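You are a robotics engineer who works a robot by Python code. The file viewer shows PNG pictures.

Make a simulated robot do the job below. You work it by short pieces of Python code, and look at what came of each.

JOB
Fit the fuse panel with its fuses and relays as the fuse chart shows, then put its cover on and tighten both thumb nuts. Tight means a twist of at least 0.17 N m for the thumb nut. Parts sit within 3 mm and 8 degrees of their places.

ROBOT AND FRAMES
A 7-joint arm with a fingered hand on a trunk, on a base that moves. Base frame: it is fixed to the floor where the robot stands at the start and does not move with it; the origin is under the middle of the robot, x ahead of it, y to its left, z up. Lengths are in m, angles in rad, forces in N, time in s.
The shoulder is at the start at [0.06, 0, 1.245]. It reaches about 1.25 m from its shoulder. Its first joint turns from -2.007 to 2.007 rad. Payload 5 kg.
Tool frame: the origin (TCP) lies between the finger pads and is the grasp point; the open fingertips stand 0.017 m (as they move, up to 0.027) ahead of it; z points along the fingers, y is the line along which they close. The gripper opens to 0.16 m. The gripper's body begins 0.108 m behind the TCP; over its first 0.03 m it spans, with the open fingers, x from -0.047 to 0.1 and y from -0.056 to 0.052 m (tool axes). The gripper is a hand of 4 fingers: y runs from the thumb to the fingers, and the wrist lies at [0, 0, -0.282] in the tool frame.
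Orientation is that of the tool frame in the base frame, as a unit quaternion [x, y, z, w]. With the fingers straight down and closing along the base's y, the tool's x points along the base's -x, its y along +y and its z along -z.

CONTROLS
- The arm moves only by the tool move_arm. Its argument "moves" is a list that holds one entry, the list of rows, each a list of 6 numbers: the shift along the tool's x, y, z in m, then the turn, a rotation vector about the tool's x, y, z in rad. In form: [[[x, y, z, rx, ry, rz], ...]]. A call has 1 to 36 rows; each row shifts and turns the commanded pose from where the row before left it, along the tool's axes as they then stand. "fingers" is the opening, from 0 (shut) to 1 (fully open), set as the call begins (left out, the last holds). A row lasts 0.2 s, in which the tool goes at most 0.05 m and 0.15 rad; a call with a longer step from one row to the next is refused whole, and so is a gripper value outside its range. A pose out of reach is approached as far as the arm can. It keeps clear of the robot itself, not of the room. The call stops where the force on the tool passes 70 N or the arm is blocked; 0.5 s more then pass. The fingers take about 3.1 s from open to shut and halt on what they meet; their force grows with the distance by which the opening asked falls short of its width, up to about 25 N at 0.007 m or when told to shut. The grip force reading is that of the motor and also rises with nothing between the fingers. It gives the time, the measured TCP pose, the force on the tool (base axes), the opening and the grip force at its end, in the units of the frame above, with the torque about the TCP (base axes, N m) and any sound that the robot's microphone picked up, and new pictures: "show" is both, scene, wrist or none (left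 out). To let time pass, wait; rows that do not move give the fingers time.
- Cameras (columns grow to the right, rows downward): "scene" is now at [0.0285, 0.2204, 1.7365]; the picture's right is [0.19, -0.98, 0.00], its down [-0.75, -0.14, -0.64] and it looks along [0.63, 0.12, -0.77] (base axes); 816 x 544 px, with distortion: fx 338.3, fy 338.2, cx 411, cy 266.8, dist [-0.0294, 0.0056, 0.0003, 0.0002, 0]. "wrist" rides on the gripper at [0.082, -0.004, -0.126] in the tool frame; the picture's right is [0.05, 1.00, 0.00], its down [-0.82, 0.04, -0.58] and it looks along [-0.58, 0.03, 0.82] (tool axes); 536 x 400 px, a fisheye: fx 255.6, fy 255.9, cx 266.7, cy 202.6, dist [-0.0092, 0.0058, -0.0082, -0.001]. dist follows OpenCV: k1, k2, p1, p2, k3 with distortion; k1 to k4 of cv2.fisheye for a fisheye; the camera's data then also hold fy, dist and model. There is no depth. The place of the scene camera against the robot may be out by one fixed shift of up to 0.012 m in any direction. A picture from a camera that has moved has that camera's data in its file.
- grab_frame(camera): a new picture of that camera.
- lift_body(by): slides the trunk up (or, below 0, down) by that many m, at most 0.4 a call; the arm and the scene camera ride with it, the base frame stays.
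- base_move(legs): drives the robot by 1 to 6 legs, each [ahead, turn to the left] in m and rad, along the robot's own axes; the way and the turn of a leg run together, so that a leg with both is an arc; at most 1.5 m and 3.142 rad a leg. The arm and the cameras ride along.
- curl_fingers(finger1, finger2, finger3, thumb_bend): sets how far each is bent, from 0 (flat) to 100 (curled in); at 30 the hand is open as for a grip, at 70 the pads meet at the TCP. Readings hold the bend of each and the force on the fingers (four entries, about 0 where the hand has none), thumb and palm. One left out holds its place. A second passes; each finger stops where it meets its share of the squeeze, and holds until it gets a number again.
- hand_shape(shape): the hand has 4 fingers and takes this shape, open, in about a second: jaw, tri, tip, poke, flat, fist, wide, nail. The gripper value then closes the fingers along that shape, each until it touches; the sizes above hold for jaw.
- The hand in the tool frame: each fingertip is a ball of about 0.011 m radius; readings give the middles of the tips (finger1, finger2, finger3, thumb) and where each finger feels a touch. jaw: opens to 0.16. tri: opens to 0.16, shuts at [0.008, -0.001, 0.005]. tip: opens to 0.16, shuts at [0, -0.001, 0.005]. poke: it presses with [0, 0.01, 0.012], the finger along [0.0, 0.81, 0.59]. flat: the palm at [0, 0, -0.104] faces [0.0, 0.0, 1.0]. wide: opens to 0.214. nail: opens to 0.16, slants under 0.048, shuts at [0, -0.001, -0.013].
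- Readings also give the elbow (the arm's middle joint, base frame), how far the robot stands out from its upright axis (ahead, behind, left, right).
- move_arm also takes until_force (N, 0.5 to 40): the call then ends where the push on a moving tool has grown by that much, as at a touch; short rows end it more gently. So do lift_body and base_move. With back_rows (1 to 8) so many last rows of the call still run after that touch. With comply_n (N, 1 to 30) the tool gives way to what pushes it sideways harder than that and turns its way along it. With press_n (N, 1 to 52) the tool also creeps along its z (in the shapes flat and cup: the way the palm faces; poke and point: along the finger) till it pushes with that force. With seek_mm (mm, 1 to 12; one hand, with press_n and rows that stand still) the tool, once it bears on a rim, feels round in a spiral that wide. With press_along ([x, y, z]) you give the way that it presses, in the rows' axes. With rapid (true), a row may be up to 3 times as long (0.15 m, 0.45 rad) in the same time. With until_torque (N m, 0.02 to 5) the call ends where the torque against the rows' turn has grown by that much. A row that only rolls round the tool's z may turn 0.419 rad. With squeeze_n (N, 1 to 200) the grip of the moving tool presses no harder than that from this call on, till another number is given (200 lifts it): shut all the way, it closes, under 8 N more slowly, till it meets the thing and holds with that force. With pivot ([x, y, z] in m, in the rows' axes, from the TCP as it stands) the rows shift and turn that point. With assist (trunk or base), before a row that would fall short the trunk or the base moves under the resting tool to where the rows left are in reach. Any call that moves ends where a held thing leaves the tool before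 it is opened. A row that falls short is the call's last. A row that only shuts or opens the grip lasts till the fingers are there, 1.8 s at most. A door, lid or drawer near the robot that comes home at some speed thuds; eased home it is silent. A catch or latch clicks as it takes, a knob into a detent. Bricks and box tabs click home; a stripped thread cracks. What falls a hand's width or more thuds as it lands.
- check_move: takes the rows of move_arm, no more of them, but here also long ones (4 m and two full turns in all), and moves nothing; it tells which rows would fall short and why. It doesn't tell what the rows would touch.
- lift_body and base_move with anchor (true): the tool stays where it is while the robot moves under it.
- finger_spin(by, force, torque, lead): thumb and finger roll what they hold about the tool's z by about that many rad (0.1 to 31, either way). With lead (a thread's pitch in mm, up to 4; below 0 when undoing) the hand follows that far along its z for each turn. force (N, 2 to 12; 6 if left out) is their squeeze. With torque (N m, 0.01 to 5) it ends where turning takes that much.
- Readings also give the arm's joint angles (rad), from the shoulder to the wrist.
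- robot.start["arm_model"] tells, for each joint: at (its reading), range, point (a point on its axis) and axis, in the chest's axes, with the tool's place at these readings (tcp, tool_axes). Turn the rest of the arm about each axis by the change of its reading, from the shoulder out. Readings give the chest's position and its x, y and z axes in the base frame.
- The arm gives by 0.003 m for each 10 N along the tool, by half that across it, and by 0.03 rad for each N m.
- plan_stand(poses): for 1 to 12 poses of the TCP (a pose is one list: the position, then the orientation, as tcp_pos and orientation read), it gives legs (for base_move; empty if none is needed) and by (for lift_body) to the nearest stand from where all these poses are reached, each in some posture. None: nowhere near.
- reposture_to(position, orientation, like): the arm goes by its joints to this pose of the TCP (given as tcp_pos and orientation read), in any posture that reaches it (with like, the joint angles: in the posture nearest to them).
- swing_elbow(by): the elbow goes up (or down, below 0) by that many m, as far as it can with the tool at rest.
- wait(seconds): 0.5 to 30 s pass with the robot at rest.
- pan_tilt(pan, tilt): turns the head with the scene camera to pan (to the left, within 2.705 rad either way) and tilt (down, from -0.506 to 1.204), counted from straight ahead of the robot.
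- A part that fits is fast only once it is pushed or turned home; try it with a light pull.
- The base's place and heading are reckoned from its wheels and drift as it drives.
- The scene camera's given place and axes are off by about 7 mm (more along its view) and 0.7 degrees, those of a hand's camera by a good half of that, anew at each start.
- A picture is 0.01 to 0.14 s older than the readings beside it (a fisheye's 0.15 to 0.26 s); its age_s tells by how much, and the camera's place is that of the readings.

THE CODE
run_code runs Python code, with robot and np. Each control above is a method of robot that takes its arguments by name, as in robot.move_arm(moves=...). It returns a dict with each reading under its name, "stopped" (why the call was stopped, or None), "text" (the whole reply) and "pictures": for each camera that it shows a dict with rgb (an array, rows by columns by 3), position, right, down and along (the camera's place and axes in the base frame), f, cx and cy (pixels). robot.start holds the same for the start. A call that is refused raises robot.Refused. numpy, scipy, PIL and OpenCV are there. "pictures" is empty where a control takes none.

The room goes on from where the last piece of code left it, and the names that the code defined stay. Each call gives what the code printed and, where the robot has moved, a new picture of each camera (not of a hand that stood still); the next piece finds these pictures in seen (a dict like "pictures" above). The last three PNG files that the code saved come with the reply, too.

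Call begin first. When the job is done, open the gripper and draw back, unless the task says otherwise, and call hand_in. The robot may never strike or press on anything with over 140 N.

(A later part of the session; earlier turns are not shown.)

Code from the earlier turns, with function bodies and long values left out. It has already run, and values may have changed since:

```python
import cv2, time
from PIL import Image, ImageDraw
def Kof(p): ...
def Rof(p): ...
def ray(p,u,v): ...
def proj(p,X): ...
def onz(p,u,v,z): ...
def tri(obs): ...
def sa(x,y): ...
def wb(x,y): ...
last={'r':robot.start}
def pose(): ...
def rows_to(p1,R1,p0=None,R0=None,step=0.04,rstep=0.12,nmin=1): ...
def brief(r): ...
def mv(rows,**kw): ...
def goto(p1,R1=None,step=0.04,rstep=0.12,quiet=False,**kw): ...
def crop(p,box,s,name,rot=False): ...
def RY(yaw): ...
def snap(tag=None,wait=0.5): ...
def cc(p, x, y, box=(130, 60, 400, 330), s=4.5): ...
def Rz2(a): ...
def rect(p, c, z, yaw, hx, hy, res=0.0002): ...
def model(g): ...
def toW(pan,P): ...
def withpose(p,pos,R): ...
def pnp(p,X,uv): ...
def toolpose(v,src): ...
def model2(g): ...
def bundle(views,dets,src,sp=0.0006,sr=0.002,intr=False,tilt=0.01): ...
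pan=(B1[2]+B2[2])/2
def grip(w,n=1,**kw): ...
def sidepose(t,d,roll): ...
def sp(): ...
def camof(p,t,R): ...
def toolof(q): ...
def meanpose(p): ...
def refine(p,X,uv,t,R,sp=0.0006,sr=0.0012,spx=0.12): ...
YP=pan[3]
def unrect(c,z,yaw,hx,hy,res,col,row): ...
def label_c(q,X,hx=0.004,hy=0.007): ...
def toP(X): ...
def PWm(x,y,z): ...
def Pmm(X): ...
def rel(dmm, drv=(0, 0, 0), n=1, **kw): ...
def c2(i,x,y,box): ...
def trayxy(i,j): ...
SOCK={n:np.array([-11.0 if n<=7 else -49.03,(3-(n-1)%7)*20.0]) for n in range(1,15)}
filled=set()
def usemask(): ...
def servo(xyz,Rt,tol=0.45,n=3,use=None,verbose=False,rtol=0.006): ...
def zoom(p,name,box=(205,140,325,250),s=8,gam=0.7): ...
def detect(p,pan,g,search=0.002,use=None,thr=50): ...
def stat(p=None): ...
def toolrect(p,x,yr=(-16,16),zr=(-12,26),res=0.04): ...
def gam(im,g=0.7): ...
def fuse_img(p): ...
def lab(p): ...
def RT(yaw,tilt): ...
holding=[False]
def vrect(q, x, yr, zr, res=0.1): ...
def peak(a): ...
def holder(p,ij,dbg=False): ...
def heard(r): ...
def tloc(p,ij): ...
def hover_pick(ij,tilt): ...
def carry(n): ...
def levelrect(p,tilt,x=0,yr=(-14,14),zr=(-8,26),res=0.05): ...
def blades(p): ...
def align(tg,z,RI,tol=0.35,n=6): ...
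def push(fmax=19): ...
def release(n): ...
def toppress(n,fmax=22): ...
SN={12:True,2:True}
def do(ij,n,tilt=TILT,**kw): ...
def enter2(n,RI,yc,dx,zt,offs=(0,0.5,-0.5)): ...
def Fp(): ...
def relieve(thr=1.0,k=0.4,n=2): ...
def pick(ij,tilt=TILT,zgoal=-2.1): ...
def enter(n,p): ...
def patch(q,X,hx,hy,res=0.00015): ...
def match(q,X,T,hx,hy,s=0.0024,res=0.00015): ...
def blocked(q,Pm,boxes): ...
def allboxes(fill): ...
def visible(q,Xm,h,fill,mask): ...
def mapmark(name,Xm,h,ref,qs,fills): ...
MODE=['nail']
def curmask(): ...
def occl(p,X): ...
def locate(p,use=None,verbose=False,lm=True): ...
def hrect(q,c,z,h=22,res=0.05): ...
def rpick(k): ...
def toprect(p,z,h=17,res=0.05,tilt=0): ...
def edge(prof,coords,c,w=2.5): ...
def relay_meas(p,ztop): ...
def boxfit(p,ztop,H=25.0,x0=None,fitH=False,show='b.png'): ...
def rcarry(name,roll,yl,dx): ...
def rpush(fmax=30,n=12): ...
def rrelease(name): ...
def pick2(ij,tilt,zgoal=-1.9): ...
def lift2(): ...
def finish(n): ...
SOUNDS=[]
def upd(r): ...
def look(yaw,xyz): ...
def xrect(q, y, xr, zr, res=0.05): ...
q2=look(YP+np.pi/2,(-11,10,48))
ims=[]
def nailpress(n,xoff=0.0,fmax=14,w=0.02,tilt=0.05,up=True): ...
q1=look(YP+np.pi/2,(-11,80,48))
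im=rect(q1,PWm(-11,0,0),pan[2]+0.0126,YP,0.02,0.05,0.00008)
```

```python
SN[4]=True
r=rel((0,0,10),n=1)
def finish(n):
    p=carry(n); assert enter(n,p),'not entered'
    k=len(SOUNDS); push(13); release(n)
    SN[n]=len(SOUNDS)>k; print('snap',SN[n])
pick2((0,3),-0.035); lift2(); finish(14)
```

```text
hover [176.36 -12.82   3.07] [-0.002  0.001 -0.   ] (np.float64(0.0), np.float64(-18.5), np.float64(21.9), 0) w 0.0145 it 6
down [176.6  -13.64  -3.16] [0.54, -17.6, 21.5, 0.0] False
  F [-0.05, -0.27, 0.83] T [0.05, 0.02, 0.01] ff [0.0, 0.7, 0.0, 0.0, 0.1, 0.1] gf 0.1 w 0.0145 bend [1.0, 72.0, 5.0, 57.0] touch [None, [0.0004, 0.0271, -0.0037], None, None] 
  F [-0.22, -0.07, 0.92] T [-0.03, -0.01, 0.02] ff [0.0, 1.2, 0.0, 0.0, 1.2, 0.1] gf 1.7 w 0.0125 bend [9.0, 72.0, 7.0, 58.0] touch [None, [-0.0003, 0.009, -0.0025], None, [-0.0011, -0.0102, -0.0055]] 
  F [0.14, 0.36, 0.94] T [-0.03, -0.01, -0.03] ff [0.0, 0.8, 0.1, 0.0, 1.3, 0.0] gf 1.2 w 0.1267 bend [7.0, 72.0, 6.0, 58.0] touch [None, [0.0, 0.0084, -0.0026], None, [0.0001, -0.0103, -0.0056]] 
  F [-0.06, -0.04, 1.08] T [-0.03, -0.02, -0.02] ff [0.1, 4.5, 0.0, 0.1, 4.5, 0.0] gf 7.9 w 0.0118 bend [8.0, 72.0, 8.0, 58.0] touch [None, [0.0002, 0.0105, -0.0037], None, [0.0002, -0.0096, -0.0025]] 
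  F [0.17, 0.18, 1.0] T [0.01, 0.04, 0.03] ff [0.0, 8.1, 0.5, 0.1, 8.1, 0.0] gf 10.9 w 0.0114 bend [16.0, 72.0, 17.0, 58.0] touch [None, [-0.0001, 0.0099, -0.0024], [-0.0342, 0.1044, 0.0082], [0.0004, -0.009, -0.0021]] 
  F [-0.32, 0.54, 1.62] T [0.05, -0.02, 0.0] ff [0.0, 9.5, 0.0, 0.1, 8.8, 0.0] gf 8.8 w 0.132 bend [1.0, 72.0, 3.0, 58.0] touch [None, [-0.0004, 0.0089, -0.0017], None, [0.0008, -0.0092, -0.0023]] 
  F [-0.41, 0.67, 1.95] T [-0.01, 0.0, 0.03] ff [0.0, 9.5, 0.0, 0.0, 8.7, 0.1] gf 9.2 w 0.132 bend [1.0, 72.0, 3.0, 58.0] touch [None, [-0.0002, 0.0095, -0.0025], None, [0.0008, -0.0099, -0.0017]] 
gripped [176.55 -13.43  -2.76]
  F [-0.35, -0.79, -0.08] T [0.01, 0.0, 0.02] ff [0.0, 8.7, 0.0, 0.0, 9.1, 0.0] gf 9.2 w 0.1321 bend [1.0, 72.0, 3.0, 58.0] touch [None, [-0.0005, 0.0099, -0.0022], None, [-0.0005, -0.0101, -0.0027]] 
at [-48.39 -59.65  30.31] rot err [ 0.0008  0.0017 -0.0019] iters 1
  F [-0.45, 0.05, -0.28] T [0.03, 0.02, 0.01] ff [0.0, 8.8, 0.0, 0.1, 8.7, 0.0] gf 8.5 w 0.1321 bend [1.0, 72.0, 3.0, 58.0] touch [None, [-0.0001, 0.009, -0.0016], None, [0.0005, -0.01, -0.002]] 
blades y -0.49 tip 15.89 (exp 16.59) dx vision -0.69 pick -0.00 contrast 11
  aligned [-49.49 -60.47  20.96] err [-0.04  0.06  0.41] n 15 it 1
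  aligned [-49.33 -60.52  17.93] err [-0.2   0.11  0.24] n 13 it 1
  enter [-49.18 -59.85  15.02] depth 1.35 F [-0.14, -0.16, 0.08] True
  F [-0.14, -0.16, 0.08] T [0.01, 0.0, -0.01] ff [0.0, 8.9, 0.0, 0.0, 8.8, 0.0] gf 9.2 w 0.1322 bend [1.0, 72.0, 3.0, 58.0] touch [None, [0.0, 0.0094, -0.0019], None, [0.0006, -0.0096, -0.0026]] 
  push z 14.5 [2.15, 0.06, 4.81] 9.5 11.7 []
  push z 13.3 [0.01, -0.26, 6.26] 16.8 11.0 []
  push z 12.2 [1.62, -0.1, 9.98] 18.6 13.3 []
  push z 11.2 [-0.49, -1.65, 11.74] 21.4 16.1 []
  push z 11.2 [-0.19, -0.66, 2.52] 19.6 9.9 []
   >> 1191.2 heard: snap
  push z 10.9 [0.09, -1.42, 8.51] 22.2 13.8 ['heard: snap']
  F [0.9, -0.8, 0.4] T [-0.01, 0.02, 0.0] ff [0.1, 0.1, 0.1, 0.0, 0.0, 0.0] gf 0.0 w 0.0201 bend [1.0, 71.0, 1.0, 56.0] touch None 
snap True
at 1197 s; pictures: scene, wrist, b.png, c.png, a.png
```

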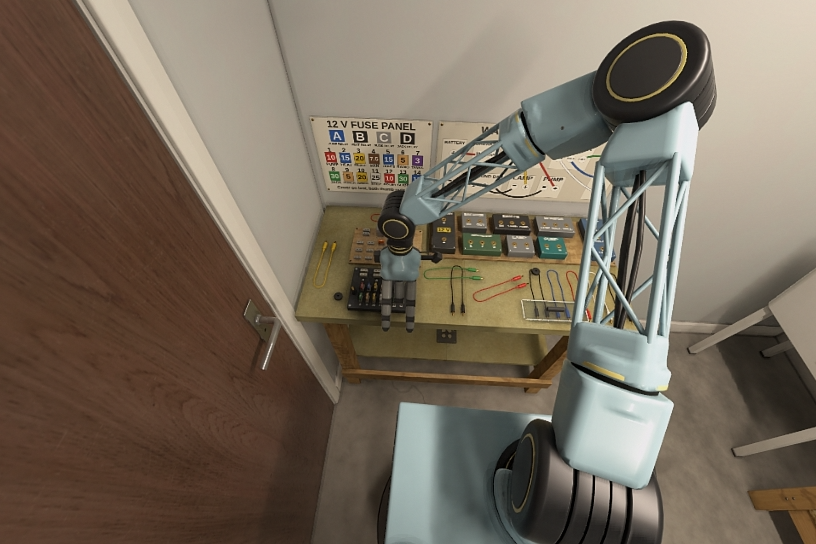

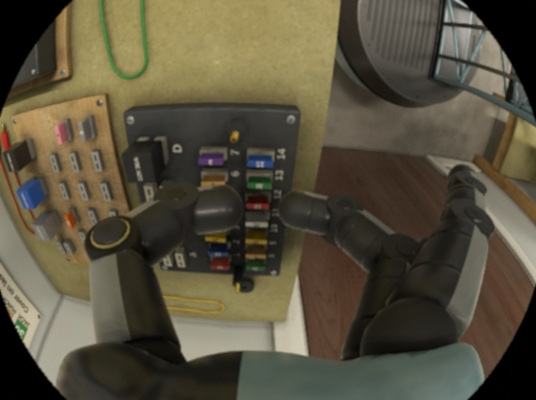

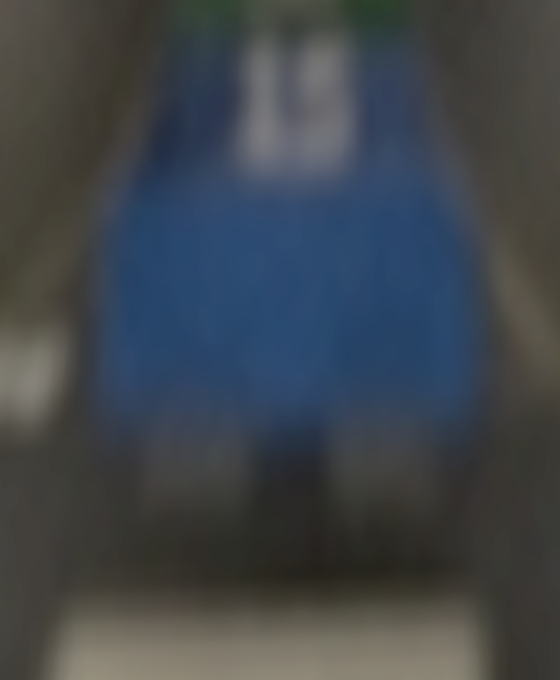

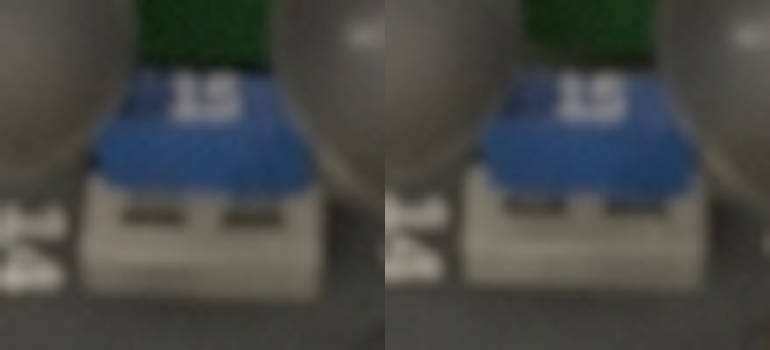

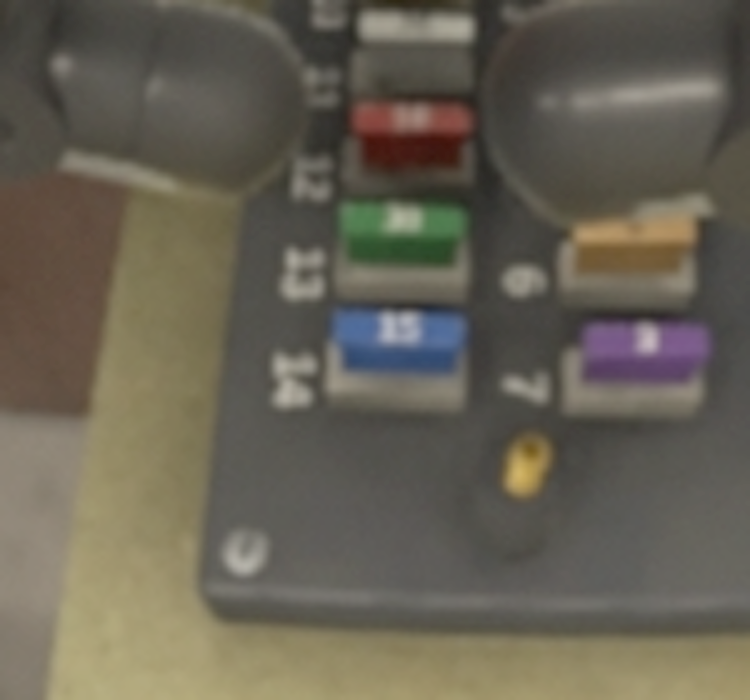

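```python
r=rel((0,0,25),n=1)
r=upd(robot.hand_shape(shape='poke')); r=upd(robot.wait(seconds=1.5)); print(r['fingertips'],r['bend'])
p=snap(); Image.fromarray(p['rgb']).resize((1072,800),Image.BICUBIC).save('a.png')
```

```text
[[0.0304, 0.0138, -0.0402], [-0.0005, 0.0141, -0.0403], [-0.03, 0.0138, -0.0389], [0.0003, 0.0007, 0.0042]] [81.0, 81.0, 80.0, 35.0]
at 1201 s; pictures: scene, wrist, a.png
```

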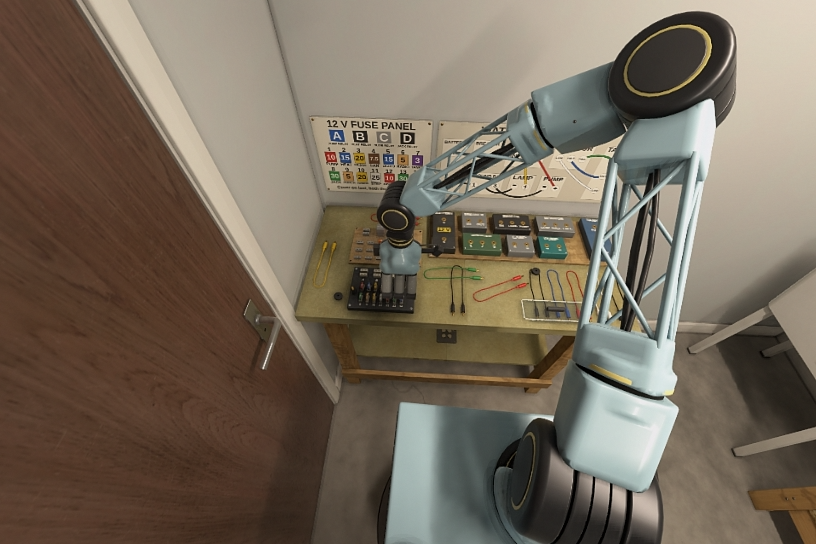

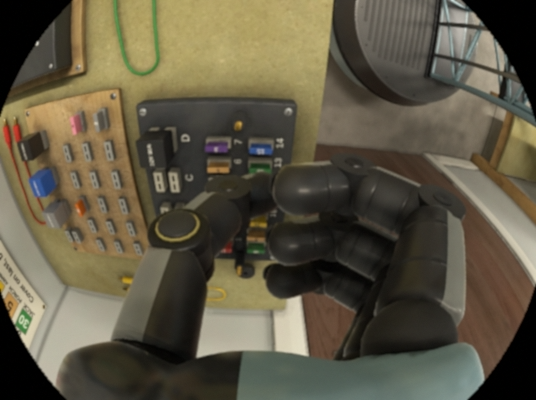

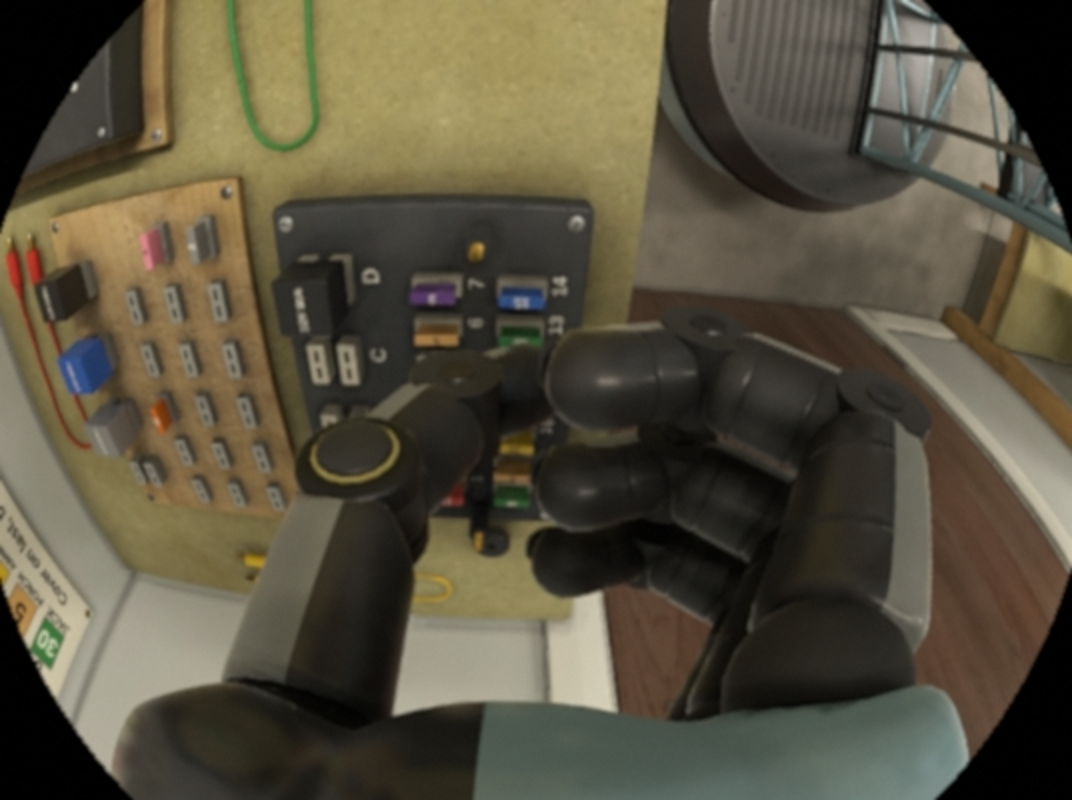

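```python
import inspect
p=snap(); Image.fromarray(p['rgb']).save('a.png')
s=robot.grab_frame(camera='scene')['pictures']['scene']; Image.fromarray(s['rgb']).resize((1632,1088),Image.BICUBIC).save('b.png')
print(filled, SN, MODE, holding)
```

```text
{1, 2, 3, 4, 5, 6, 7, 8, 9, 10, 11, 12, 13, 'D', 14} {12: True, 2: True, 5: True, 11: True, 3: True, 10: True, 6: True, 13: True, 1: True, 8: True, 7: True, 9: True, 'D': True, 4: True, 14: True} ['nail'] [False]
at 1201 s; pictures: scene, wrist, a.png, b.png
```

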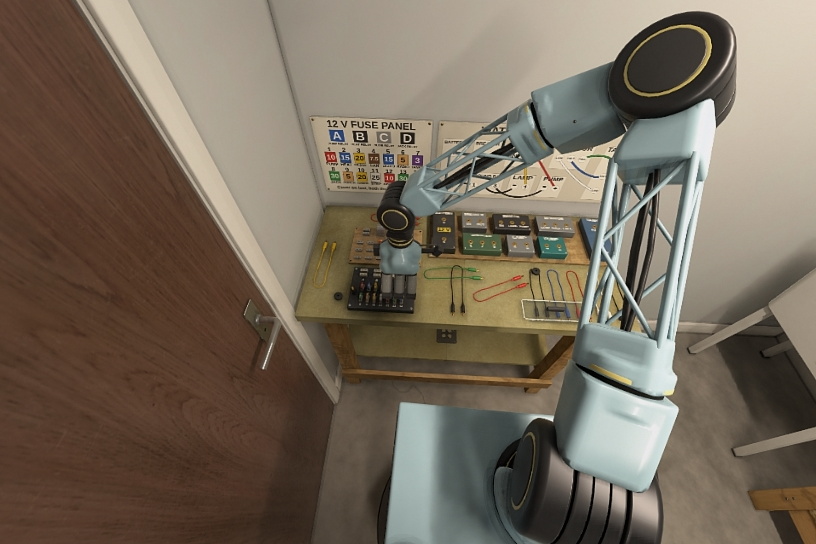

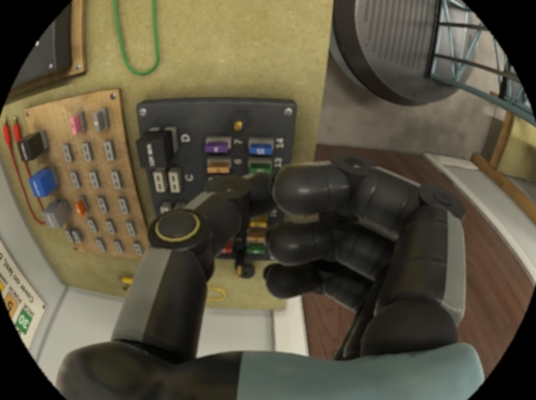

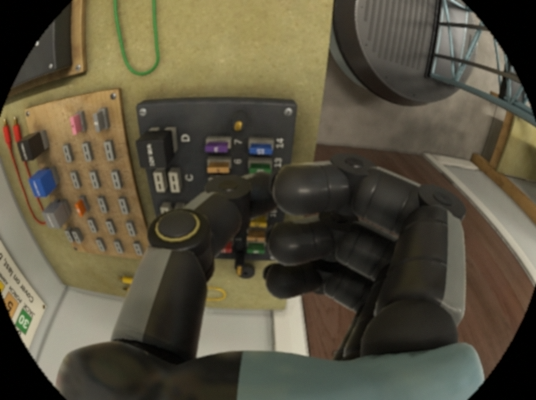

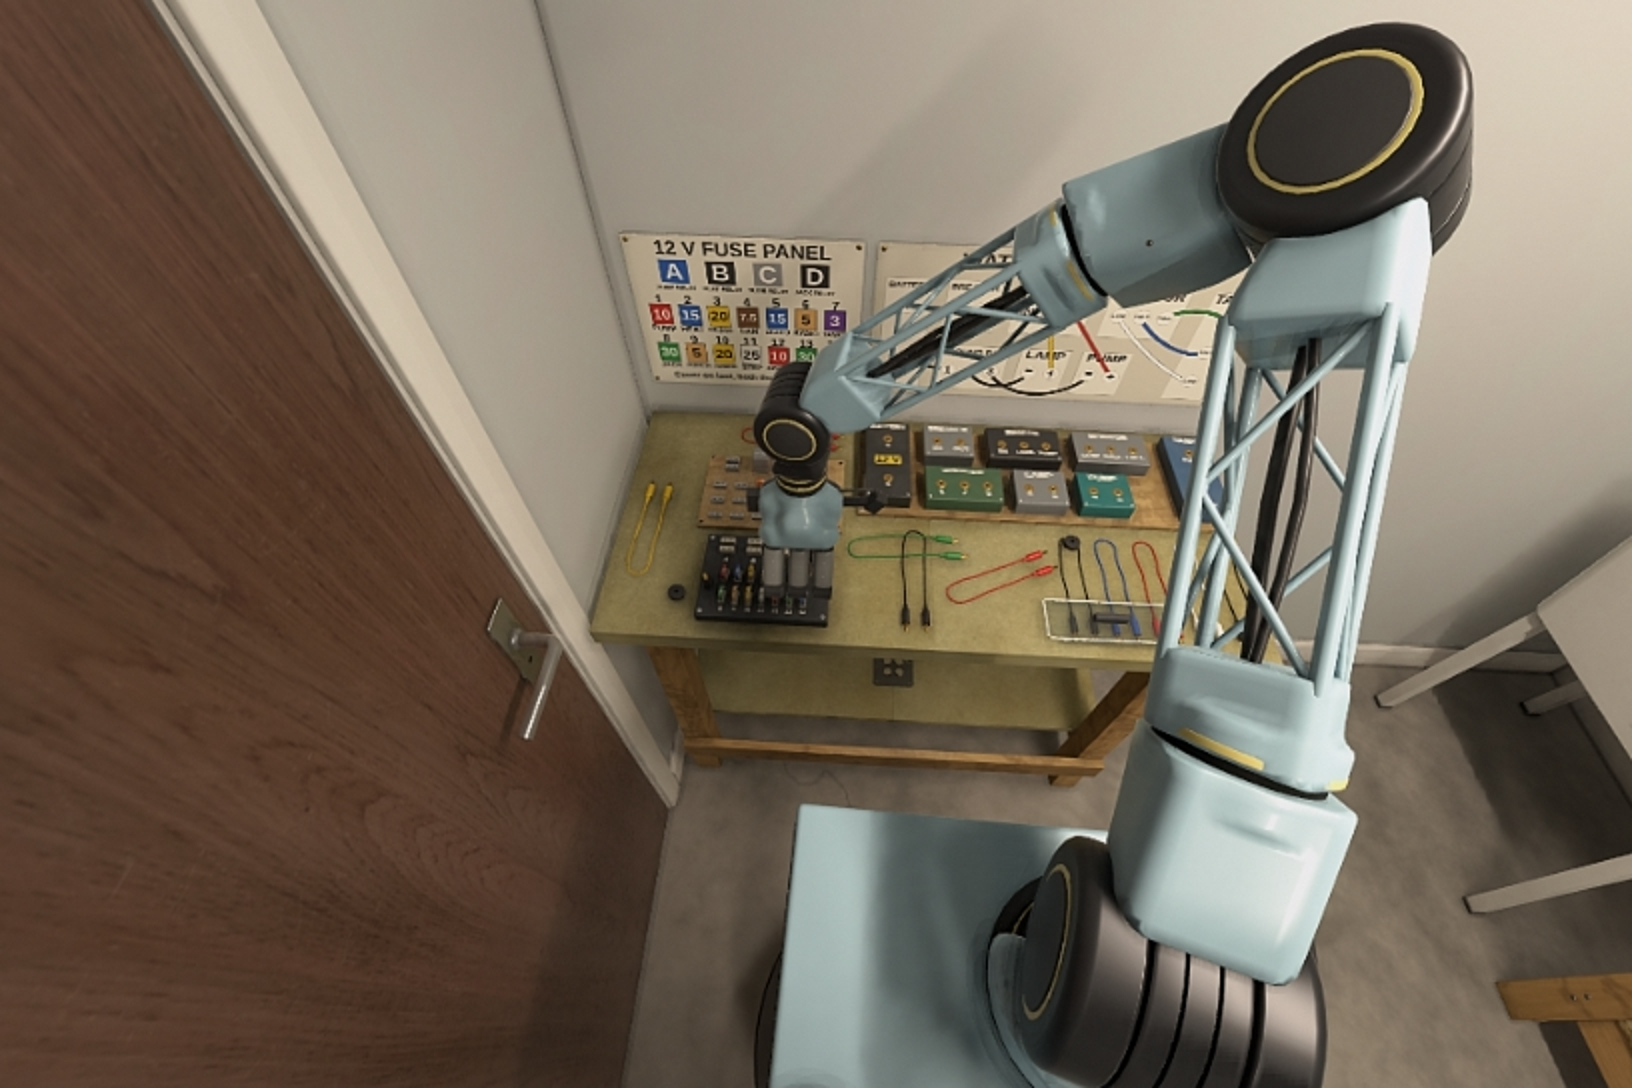

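```python
upd(robot.hand_shape(shape='nail')); MODE[0]='nail'; grip(0.0215,n=14,squeeze_n=200); stat(); print(last['r']['fingertips'])
RI=RT(YP+np.pi/2,0.05)
tg=SOCK[11]+np.array([0.0215*500+8.7,0])
goto(PWm(*tg,40),RI,step=0.015,quiet=True)
p,P=align(tg,26,RI,tol=0.7,n=2)
zoom(p,'a.png',box=(205,130,345,260),s=6)
```

```text
F [0.03, -0.04, 0.02] T [0.06, 0.0, -0.03] ff [0.0, 0.0, 0.1, 0.0, 0.1, 0.0] gf 0.2 w 0.0221 bend [2.0, 70.0, 2.0, 55.0] touch None 
[[0.0293, 0.123, -0.0134], [0.0001, 0.0205, -0.0118], [-0.0303, 0.1241, -0.0121], [-0.0002, -0.0243, -0.0137]]
  aligned [-29.58  -0.18  26.39] err [ 0.    0.18 -0.39] n 23 it 2
at 1213 s; pictures: scene, wrist, a.png
```

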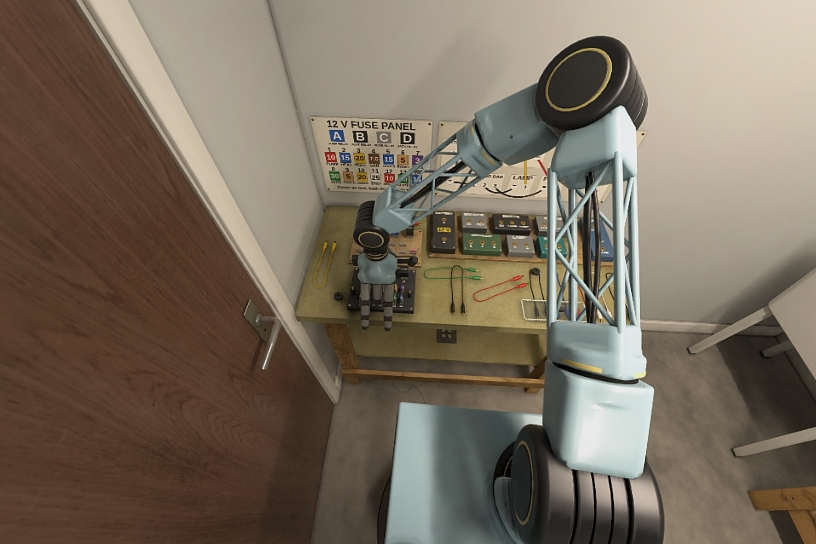

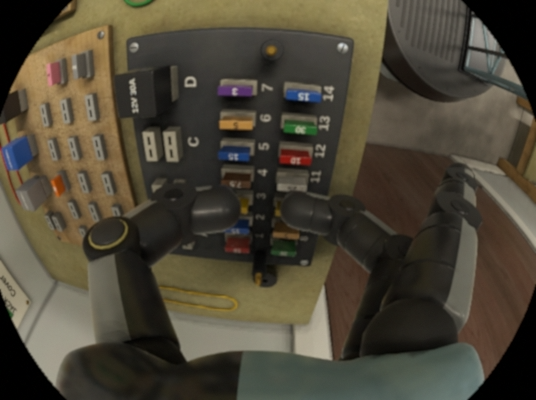

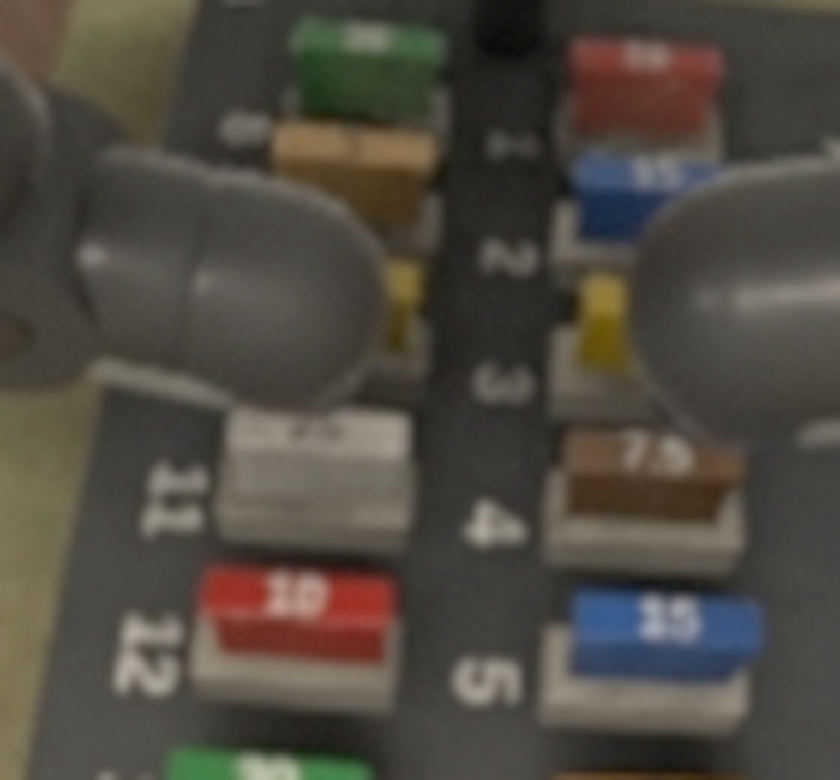

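```python
HP={}
HP[11]=nailpress(11,0.0,fmax=11,w=0.0215)
p=snap(); zoom(p,'a.png',box=(205,130,345,260),s=6)
```

```text
aligned [-29.41   0.05  19.43] err [-0.17 -0.05  0.57] n 22 it 1
  touch [-28.73   0.08  13.51] [0.1 0.  2.9] [[0.0001, 0.0212, -0.0006]]
  press [-28.63   0.19  12.84] [-0.   0.1  5.4] 5.7 0.0 [[-0.0007, 0.0228, -0.0024]]
  press [-28.66   0.05  12.96] [-1.9  0.2  8.9] 8.6 0.1 [[-0.0005, 0.0217, -0.002]]
  press [-29.15   0.2   12.5 ] [-1.  -0.1  9.9] 10.2 0.0 [[0.0, 0.0207, -0.0014]]
  press [-28.72   0.54  12.32] [-1.2 -1.1 13.7] 13.3 0.1 [[0.0011, 0.0211, -0.0016]]
at 1227 s; pictures: scene, wrist, a.png
```

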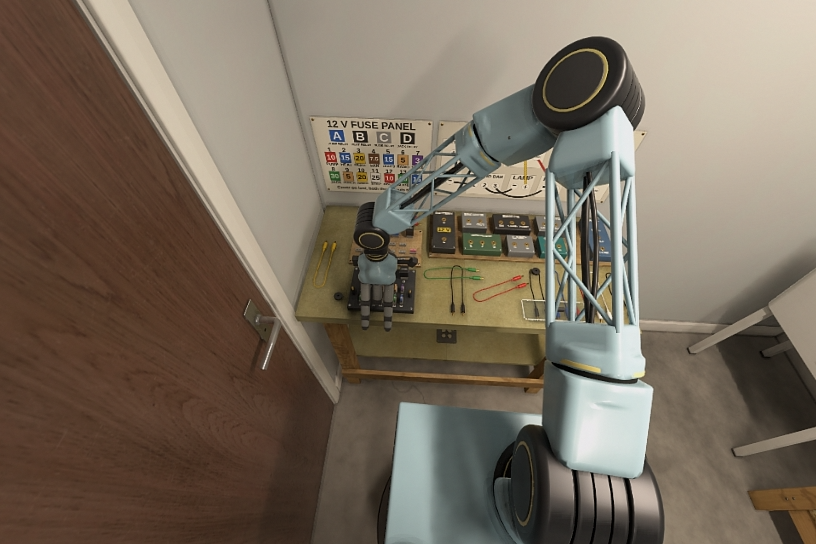

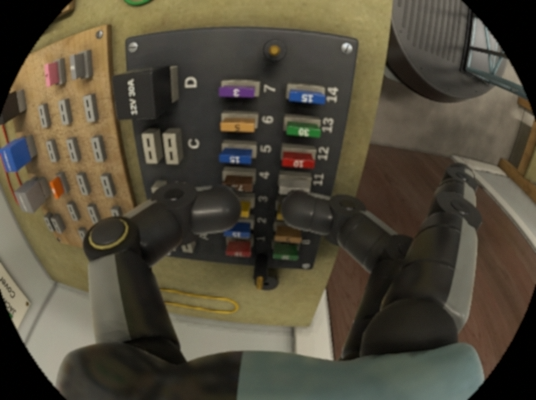

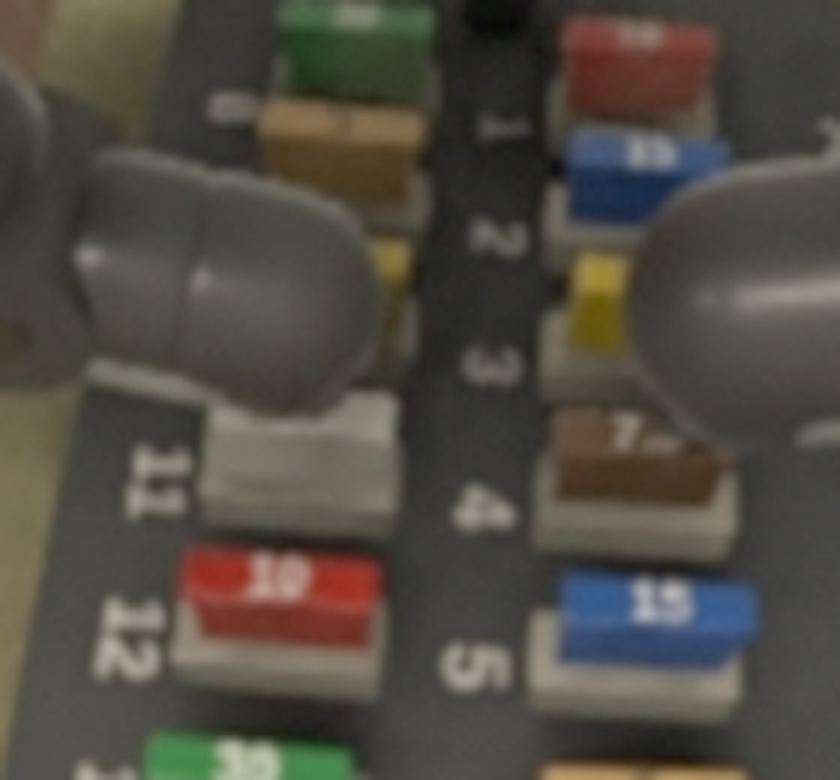

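```python
for n in (12,10,9,8):
    print('fuse',n); HP[n]=nailpress(n,0.0,fmax=11,w=0.0215)
p=snap(); zoom(p,'a.png',box=(205,60,345,230),s=6)
```

```text
fuse 12
  aligned [-29.4  -20.28  20.55] err [-0.18  0.28 -0.55] n 21 it 1
  touch [-30.16 -20.71  12.76] [-0.5 -0.4  2.6] [[0.0006, 0.0203, -0.0024]]
  press [-30.46 -20.97  12.45] [-1.3 -0.5  8.2] 8.9 0.0 [[-0.0002, 0.0208, -0.0026]]
  press [-29.86 -20.69  12.81] [-0.8 -1.1 10. ] 10.2 0.1 [[0.0002, 0.0204, -0.0016]]
  press [-29.54 -20.43  12.7 ] [-1.8 -1.5 13.7] 13.7 0.1 [[0.0001, 0.0209, -0.0019]]
fuse 10
  aligned [-30.61  20.18  19.3 ] err [ 1.03 -0.18  0.7 ] n 24 it 2
  touch [-30.6   20.48  14.29] [-0.2 -0.2  3.1] [[-0.0005, 0.0214, -0.0012]]
  press [-29.95  20.66  14.52] [-0.7 -0.4  6. ] 4.9 0.0 [[0.0002, 0.0225, -0.0015]]
  press [-30.34  20.12  13.79] [-1.   0.4  7.6] 8.3 0.1 [[-0.0006, 0.0214, -0.002]]
  press [-30.78  20.05  12.89] [-1.5  0.4 10. ] 9.8 0.0 [[-0.0006, 0.0215, -0.0018]]
  press [-30.86  20.66  12.86] [-2.6 -0.8 13.6] 13.4 0.0 [[0.0001, 0.0206, -0.0028]]
fuse 9
  aligned [-29.63  40.41  20.73] err [ 0.05 -0.41 -0.73] n 28 it 1
  touch [-29.49  41.19  14.28] [ 0.4 -0.4  1.5] [[-0.0004, 0.0214, -0.0022]]
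  press [-29.62  41.11  14.03] [ 0.1 -0.1  5.4] 6.1 0.0 [[-0.0003, 0.022, -0.0019]]
  press [-29.59  41.11  13.77] [-0.6  0.5  7.8] 7.7 0.1 [[-0.0008, 0.0216, -0.0018]]
  press [-29.87  41.54  13.25] [-1.3 -0.3 10. ] 9.0 0.0 [[0.0019, 0.0212, -0.0021]]
  press [-30.26  41.16  12.88] [-1.   0.1 12.7] 12.2 0.1 [[0.0001, 0.0208, -0.0016]]
fuse 8
  aligned [-28.79  60.4   20.25] err [-0.79 -0.4  -0.25] n 31 it 1
  touch [-29.5   60.04  13.29] [-0.7 -0.   2.7] [[0.0001, 0.0223, -0.0021]]
  press [-29.04  60.41  12.03] [-0.3 -0.4  4.8] 5.0 0.0 [[0.0003, 0.0181, -0.0023]]
  press [-29.49  60.06  11.43] [ 1.3 -0.1  7.9] 5.2 2.2 [[-0.0002, 0.0216, -0.0032], [0.0001, -0.0188, -0.0012]]
  press [-29.51  60.27  11.23] [-0.2 -0.7 10.8] 6.5 4.4 [[0.0, 0.0197, -0.0029], [0.001, -0.0168, -0.0026]]
  press [-29.71  60.34  11.6 ] [-1.3 -0.7 14.1] 9.7 4.2 [[0.0009, 0.0198, -0.003], [0.0007, -0.0165, -0.0019]]
at 1284 s; pictures: scene, wrist, a.png
```

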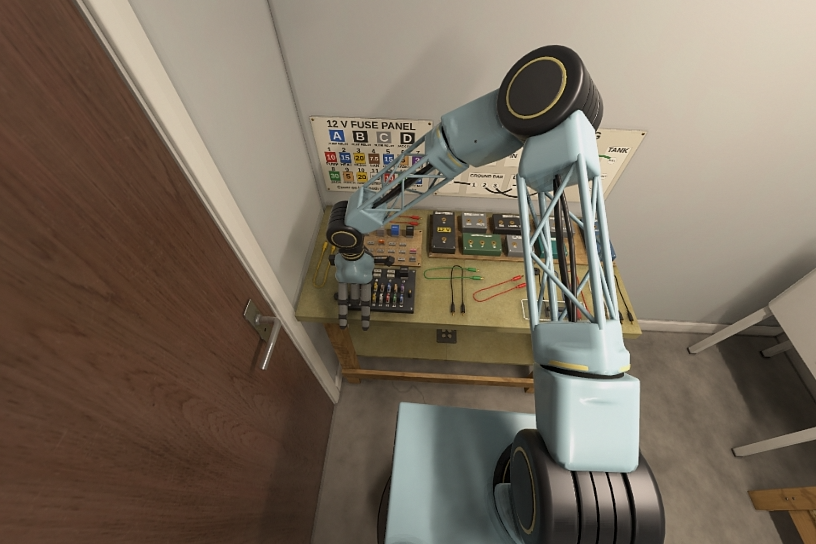

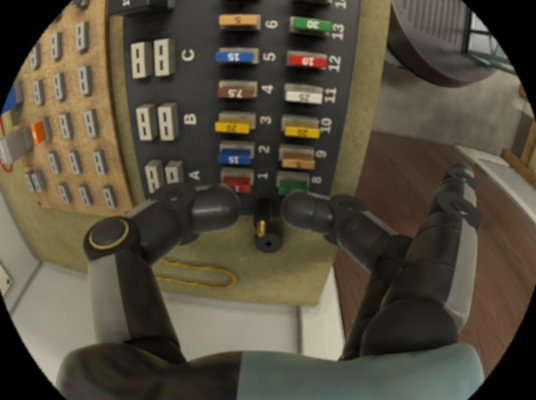

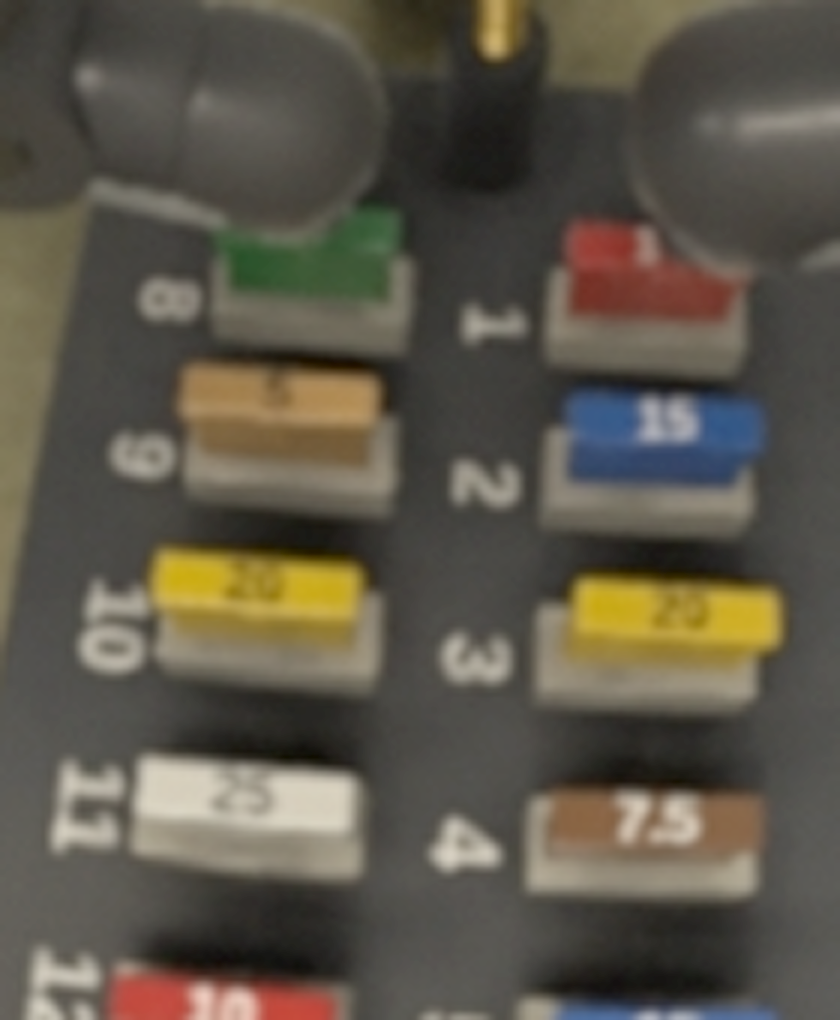

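```python
for n in (1,2,3,5):
    print('fuse',n); HP[n]=nailpress(n,0.0,fmax=13,w=0.0215)
p=snap(); zoom(p,'a.png',box=(205,90,345,260),s=6)
```

```text
fuse 1
  aligned [ 8.4  60.41 21.04] err [ 0.05 -0.41 -1.04] n 25 it 2
  touch [ 8.82 59.48 13.16] [-0.5  0.3  2.5] [[-0.0001, 0.0207, -0.0027]]
  press [ 9.04 59.97 13.2 ] [-1.8 -0.5  6. ] 6.0 0.1 [[-0.0002, 0.022, -0.0025]]
  press [ 8.53 59.93 12.71] [-1.6 -0.2 10.3] 10.2 0.0 [[-0.001, 0.0215, -0.0017]]
  press [ 8.64 59.57 12.73] [-0.7 -0.1 12.2] 12.6 0.0 [[-0.0009, 0.0212, -0.0016]]
  press [ 8.82 59.55 12.4 ] [-0.2 -0.7 14.8] 14.9 0.0 [[-0.0004, 0.0219, -0.0016]]
fuse 2
  aligned [ 8.35 40.02 19.47] err [ 0.1  -0.02  0.53] n 24 it 2
  touch [ 7.59 41.01 13.02] [-0.1 -0.5  1.7] [[0.0002, 0.0212, -0.0016]]
  press [ 7.61 40.41 13.04] [-0.2  0.2  2.8] 3.0 0.1 [[-0.0001, 0.021, -0.0017]]
  press [ 7.68 40.49 12.56] [-1.4  0.5  8.3] 8.3 0.0 [[0.0002, 0.0212, -0.0019]]
  press [ 7.92 40.88 12.87] [-1.9 -0.1  8.9] 9.0 0.0 [[-0.0007, 0.0213, -0.0011]]
  press [ 7.84 40.97 12.43] [-2.6  0.1 12.7] 12.6 0.0 [[0.0005, 0.0223, -0.0024]]
  press [ 7.41 41.13 12.27] [-2.9 -0.1 15.9] 15.5 0.0 [[-0.0001, 0.0212, -0.0018]]
fuse 3
  aligned [ 8.81 19.56 19.51] err [-0.36  0.44  0.49] n 18 it 1
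  touch [ 8.02 20.44 14.21] [-0.2  0.2  2.1] [[-0.0001, 0.0214, -0.0021]]
  press [ 8.61 20.32 14.1 ] [-0.5  0.   4.4] 4.5 0.0 [[0.0, 0.0234, -0.0026]]
  press [ 8.13 20.05 13.66] [-2.2 -0.   7.8] 8.4 0.0 [[0.0003, 0.0214, -0.0019]]
  press [ 8.27 19.93 13.67] [-2.3  0.9  9.8] 9.8 0.0 [[0.0006, 0.0222, -0.0026]]
  press [ 8.11 20.58 13.16] [-3.3  0.1 11.9] 11.7 0.0 [[0.0002, 0.0232, -0.0027]]
  press [ 7.23 20.46 12.59] [-3.6  0.4 14.9] 14.8 0.0 [[0.0, 0.0219, -0.002]]
fuse 5
  aligned [  8.79 -20.24  19.6 ] err [-0.34  0.24  0.4 ] n 16 it 2
  touch [  9.17 -20.12  13.6 ] [-0.5 -0.6  3.8] [[-0.0007, 0.0214, -0.0018]]
  press [  8.96 -19.84  13.05] [-0.5 -0.2  7.6] 7.2 0.0 [[0.0005, 0.0221, -0.0029]]
  press [  8.67 -20.21  13.04] [-0.1 -0.4 10.1] 10.4 0.0 [[0.0, 0.0204, -0.0022]]
  press [  8.48 -20.06  12.5 ] [ 0.1 -0.7 12.6] 12.5 0.1 [[0.0006, 0.0214, -0.0026]]
  press [  8.85 -20.4   12.53] [-1.3 -0.4 16.1] 16.1 0.1 [[-0.0002, 0.0215, -0.002]]
at 1348 s; pictures: scene, wrist, a.png
```

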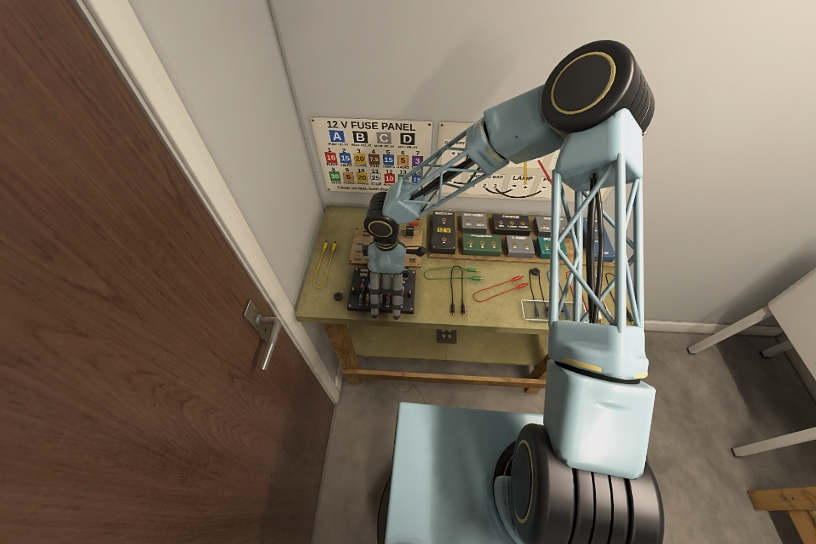

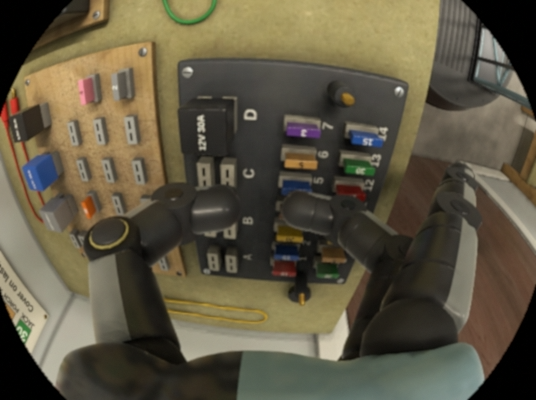

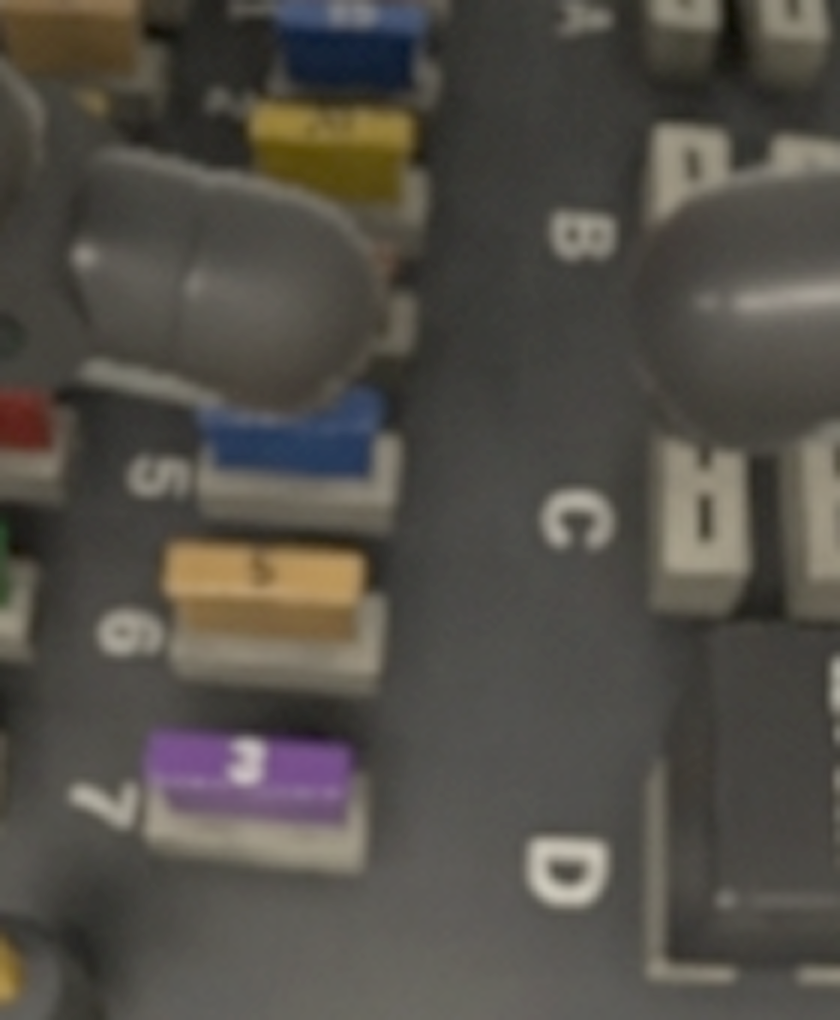

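```python
def nailpress2(n,xoff=0.0,fmax=13,w=0.0215,tilt=0.05):
    RI=RT(YP-np.pi/2,tilt); tg=SOCK[n]-np.array([xoff+w*500+9.5,0])
    r=goto(PWm(*tg,28),RI,step=0.015,quiet=True); align(tg,20,RI,tol=0.7,n=3)
    r=rel((0,0,-9),n=14,until_force=4); p=snap(); print('  touch',Pmm(locate(p)[0]).round(2),Fp().round(1),[tc for tc in (last['r'].get('touch') or []) if tc])
    for k in range(8):
        r=rel((0,0,-1.6),n=3); p=snap(); P=Pmm(locate(p)[0]); r=last['r']
        print('  press',P.round(2),Fp().round(1),r['finger forces'][1],r['finger forces'][4],[tc for tc in (r.get('touch') or []) if tc])
        if r['mean force'][2]>fmax or P[2]<10.5: break
    rel((0,0,8),n=4); rel((0,0,8),n=2)
    return P
rel((0,0,55),n=3)
goto(PWm(-20,-30,85),RY(YP),rstep=0.14,quiet=True); goto(PWm(-30,-40,85),RY(YP-np.pi/2+0.01),rstep=0.14,quiet=True)
RI=RT(YP-np.pi/2,0.05); tg=SOCK[6]-np.array([20.25,0])
goto(PWm(*tg,45),RI,step=0.015); p,P=align(tg,32,RI,tol=0.7,n=2); locate(p,verbose=True); print(last['r']['joint angles'])
zoom(p,'a.png',box=(205,130,385,260),s=5)
```

```text
t 1355.4 pos [0.6109, 0.4582, 0.922] q [0.617, 0.786, -0.019, -0.013] F [-0.3, 0.4, -0.4] T [0.01, -0.03, 0.0] w 0.0229 ff [0.1, 0.0, 0.0, 0.0, 0.1, 0.0] stop None
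  aligned [-30.72 -40.45  31.61] err [-0.53  0.45  0.39] n 32 it 1
slots 12 marks 20 corr [ 0.7 -0.4 -0.6 -0.4  0.4 -0.2] px 0.087 tcp(panel) [-30.72 -40.45  31.61]
[-0.321, 0.726, 0.253, 2.039, -0.34, 0.459, 0.789]
at 1357 s; pictures: scene, wrist, a.png
```

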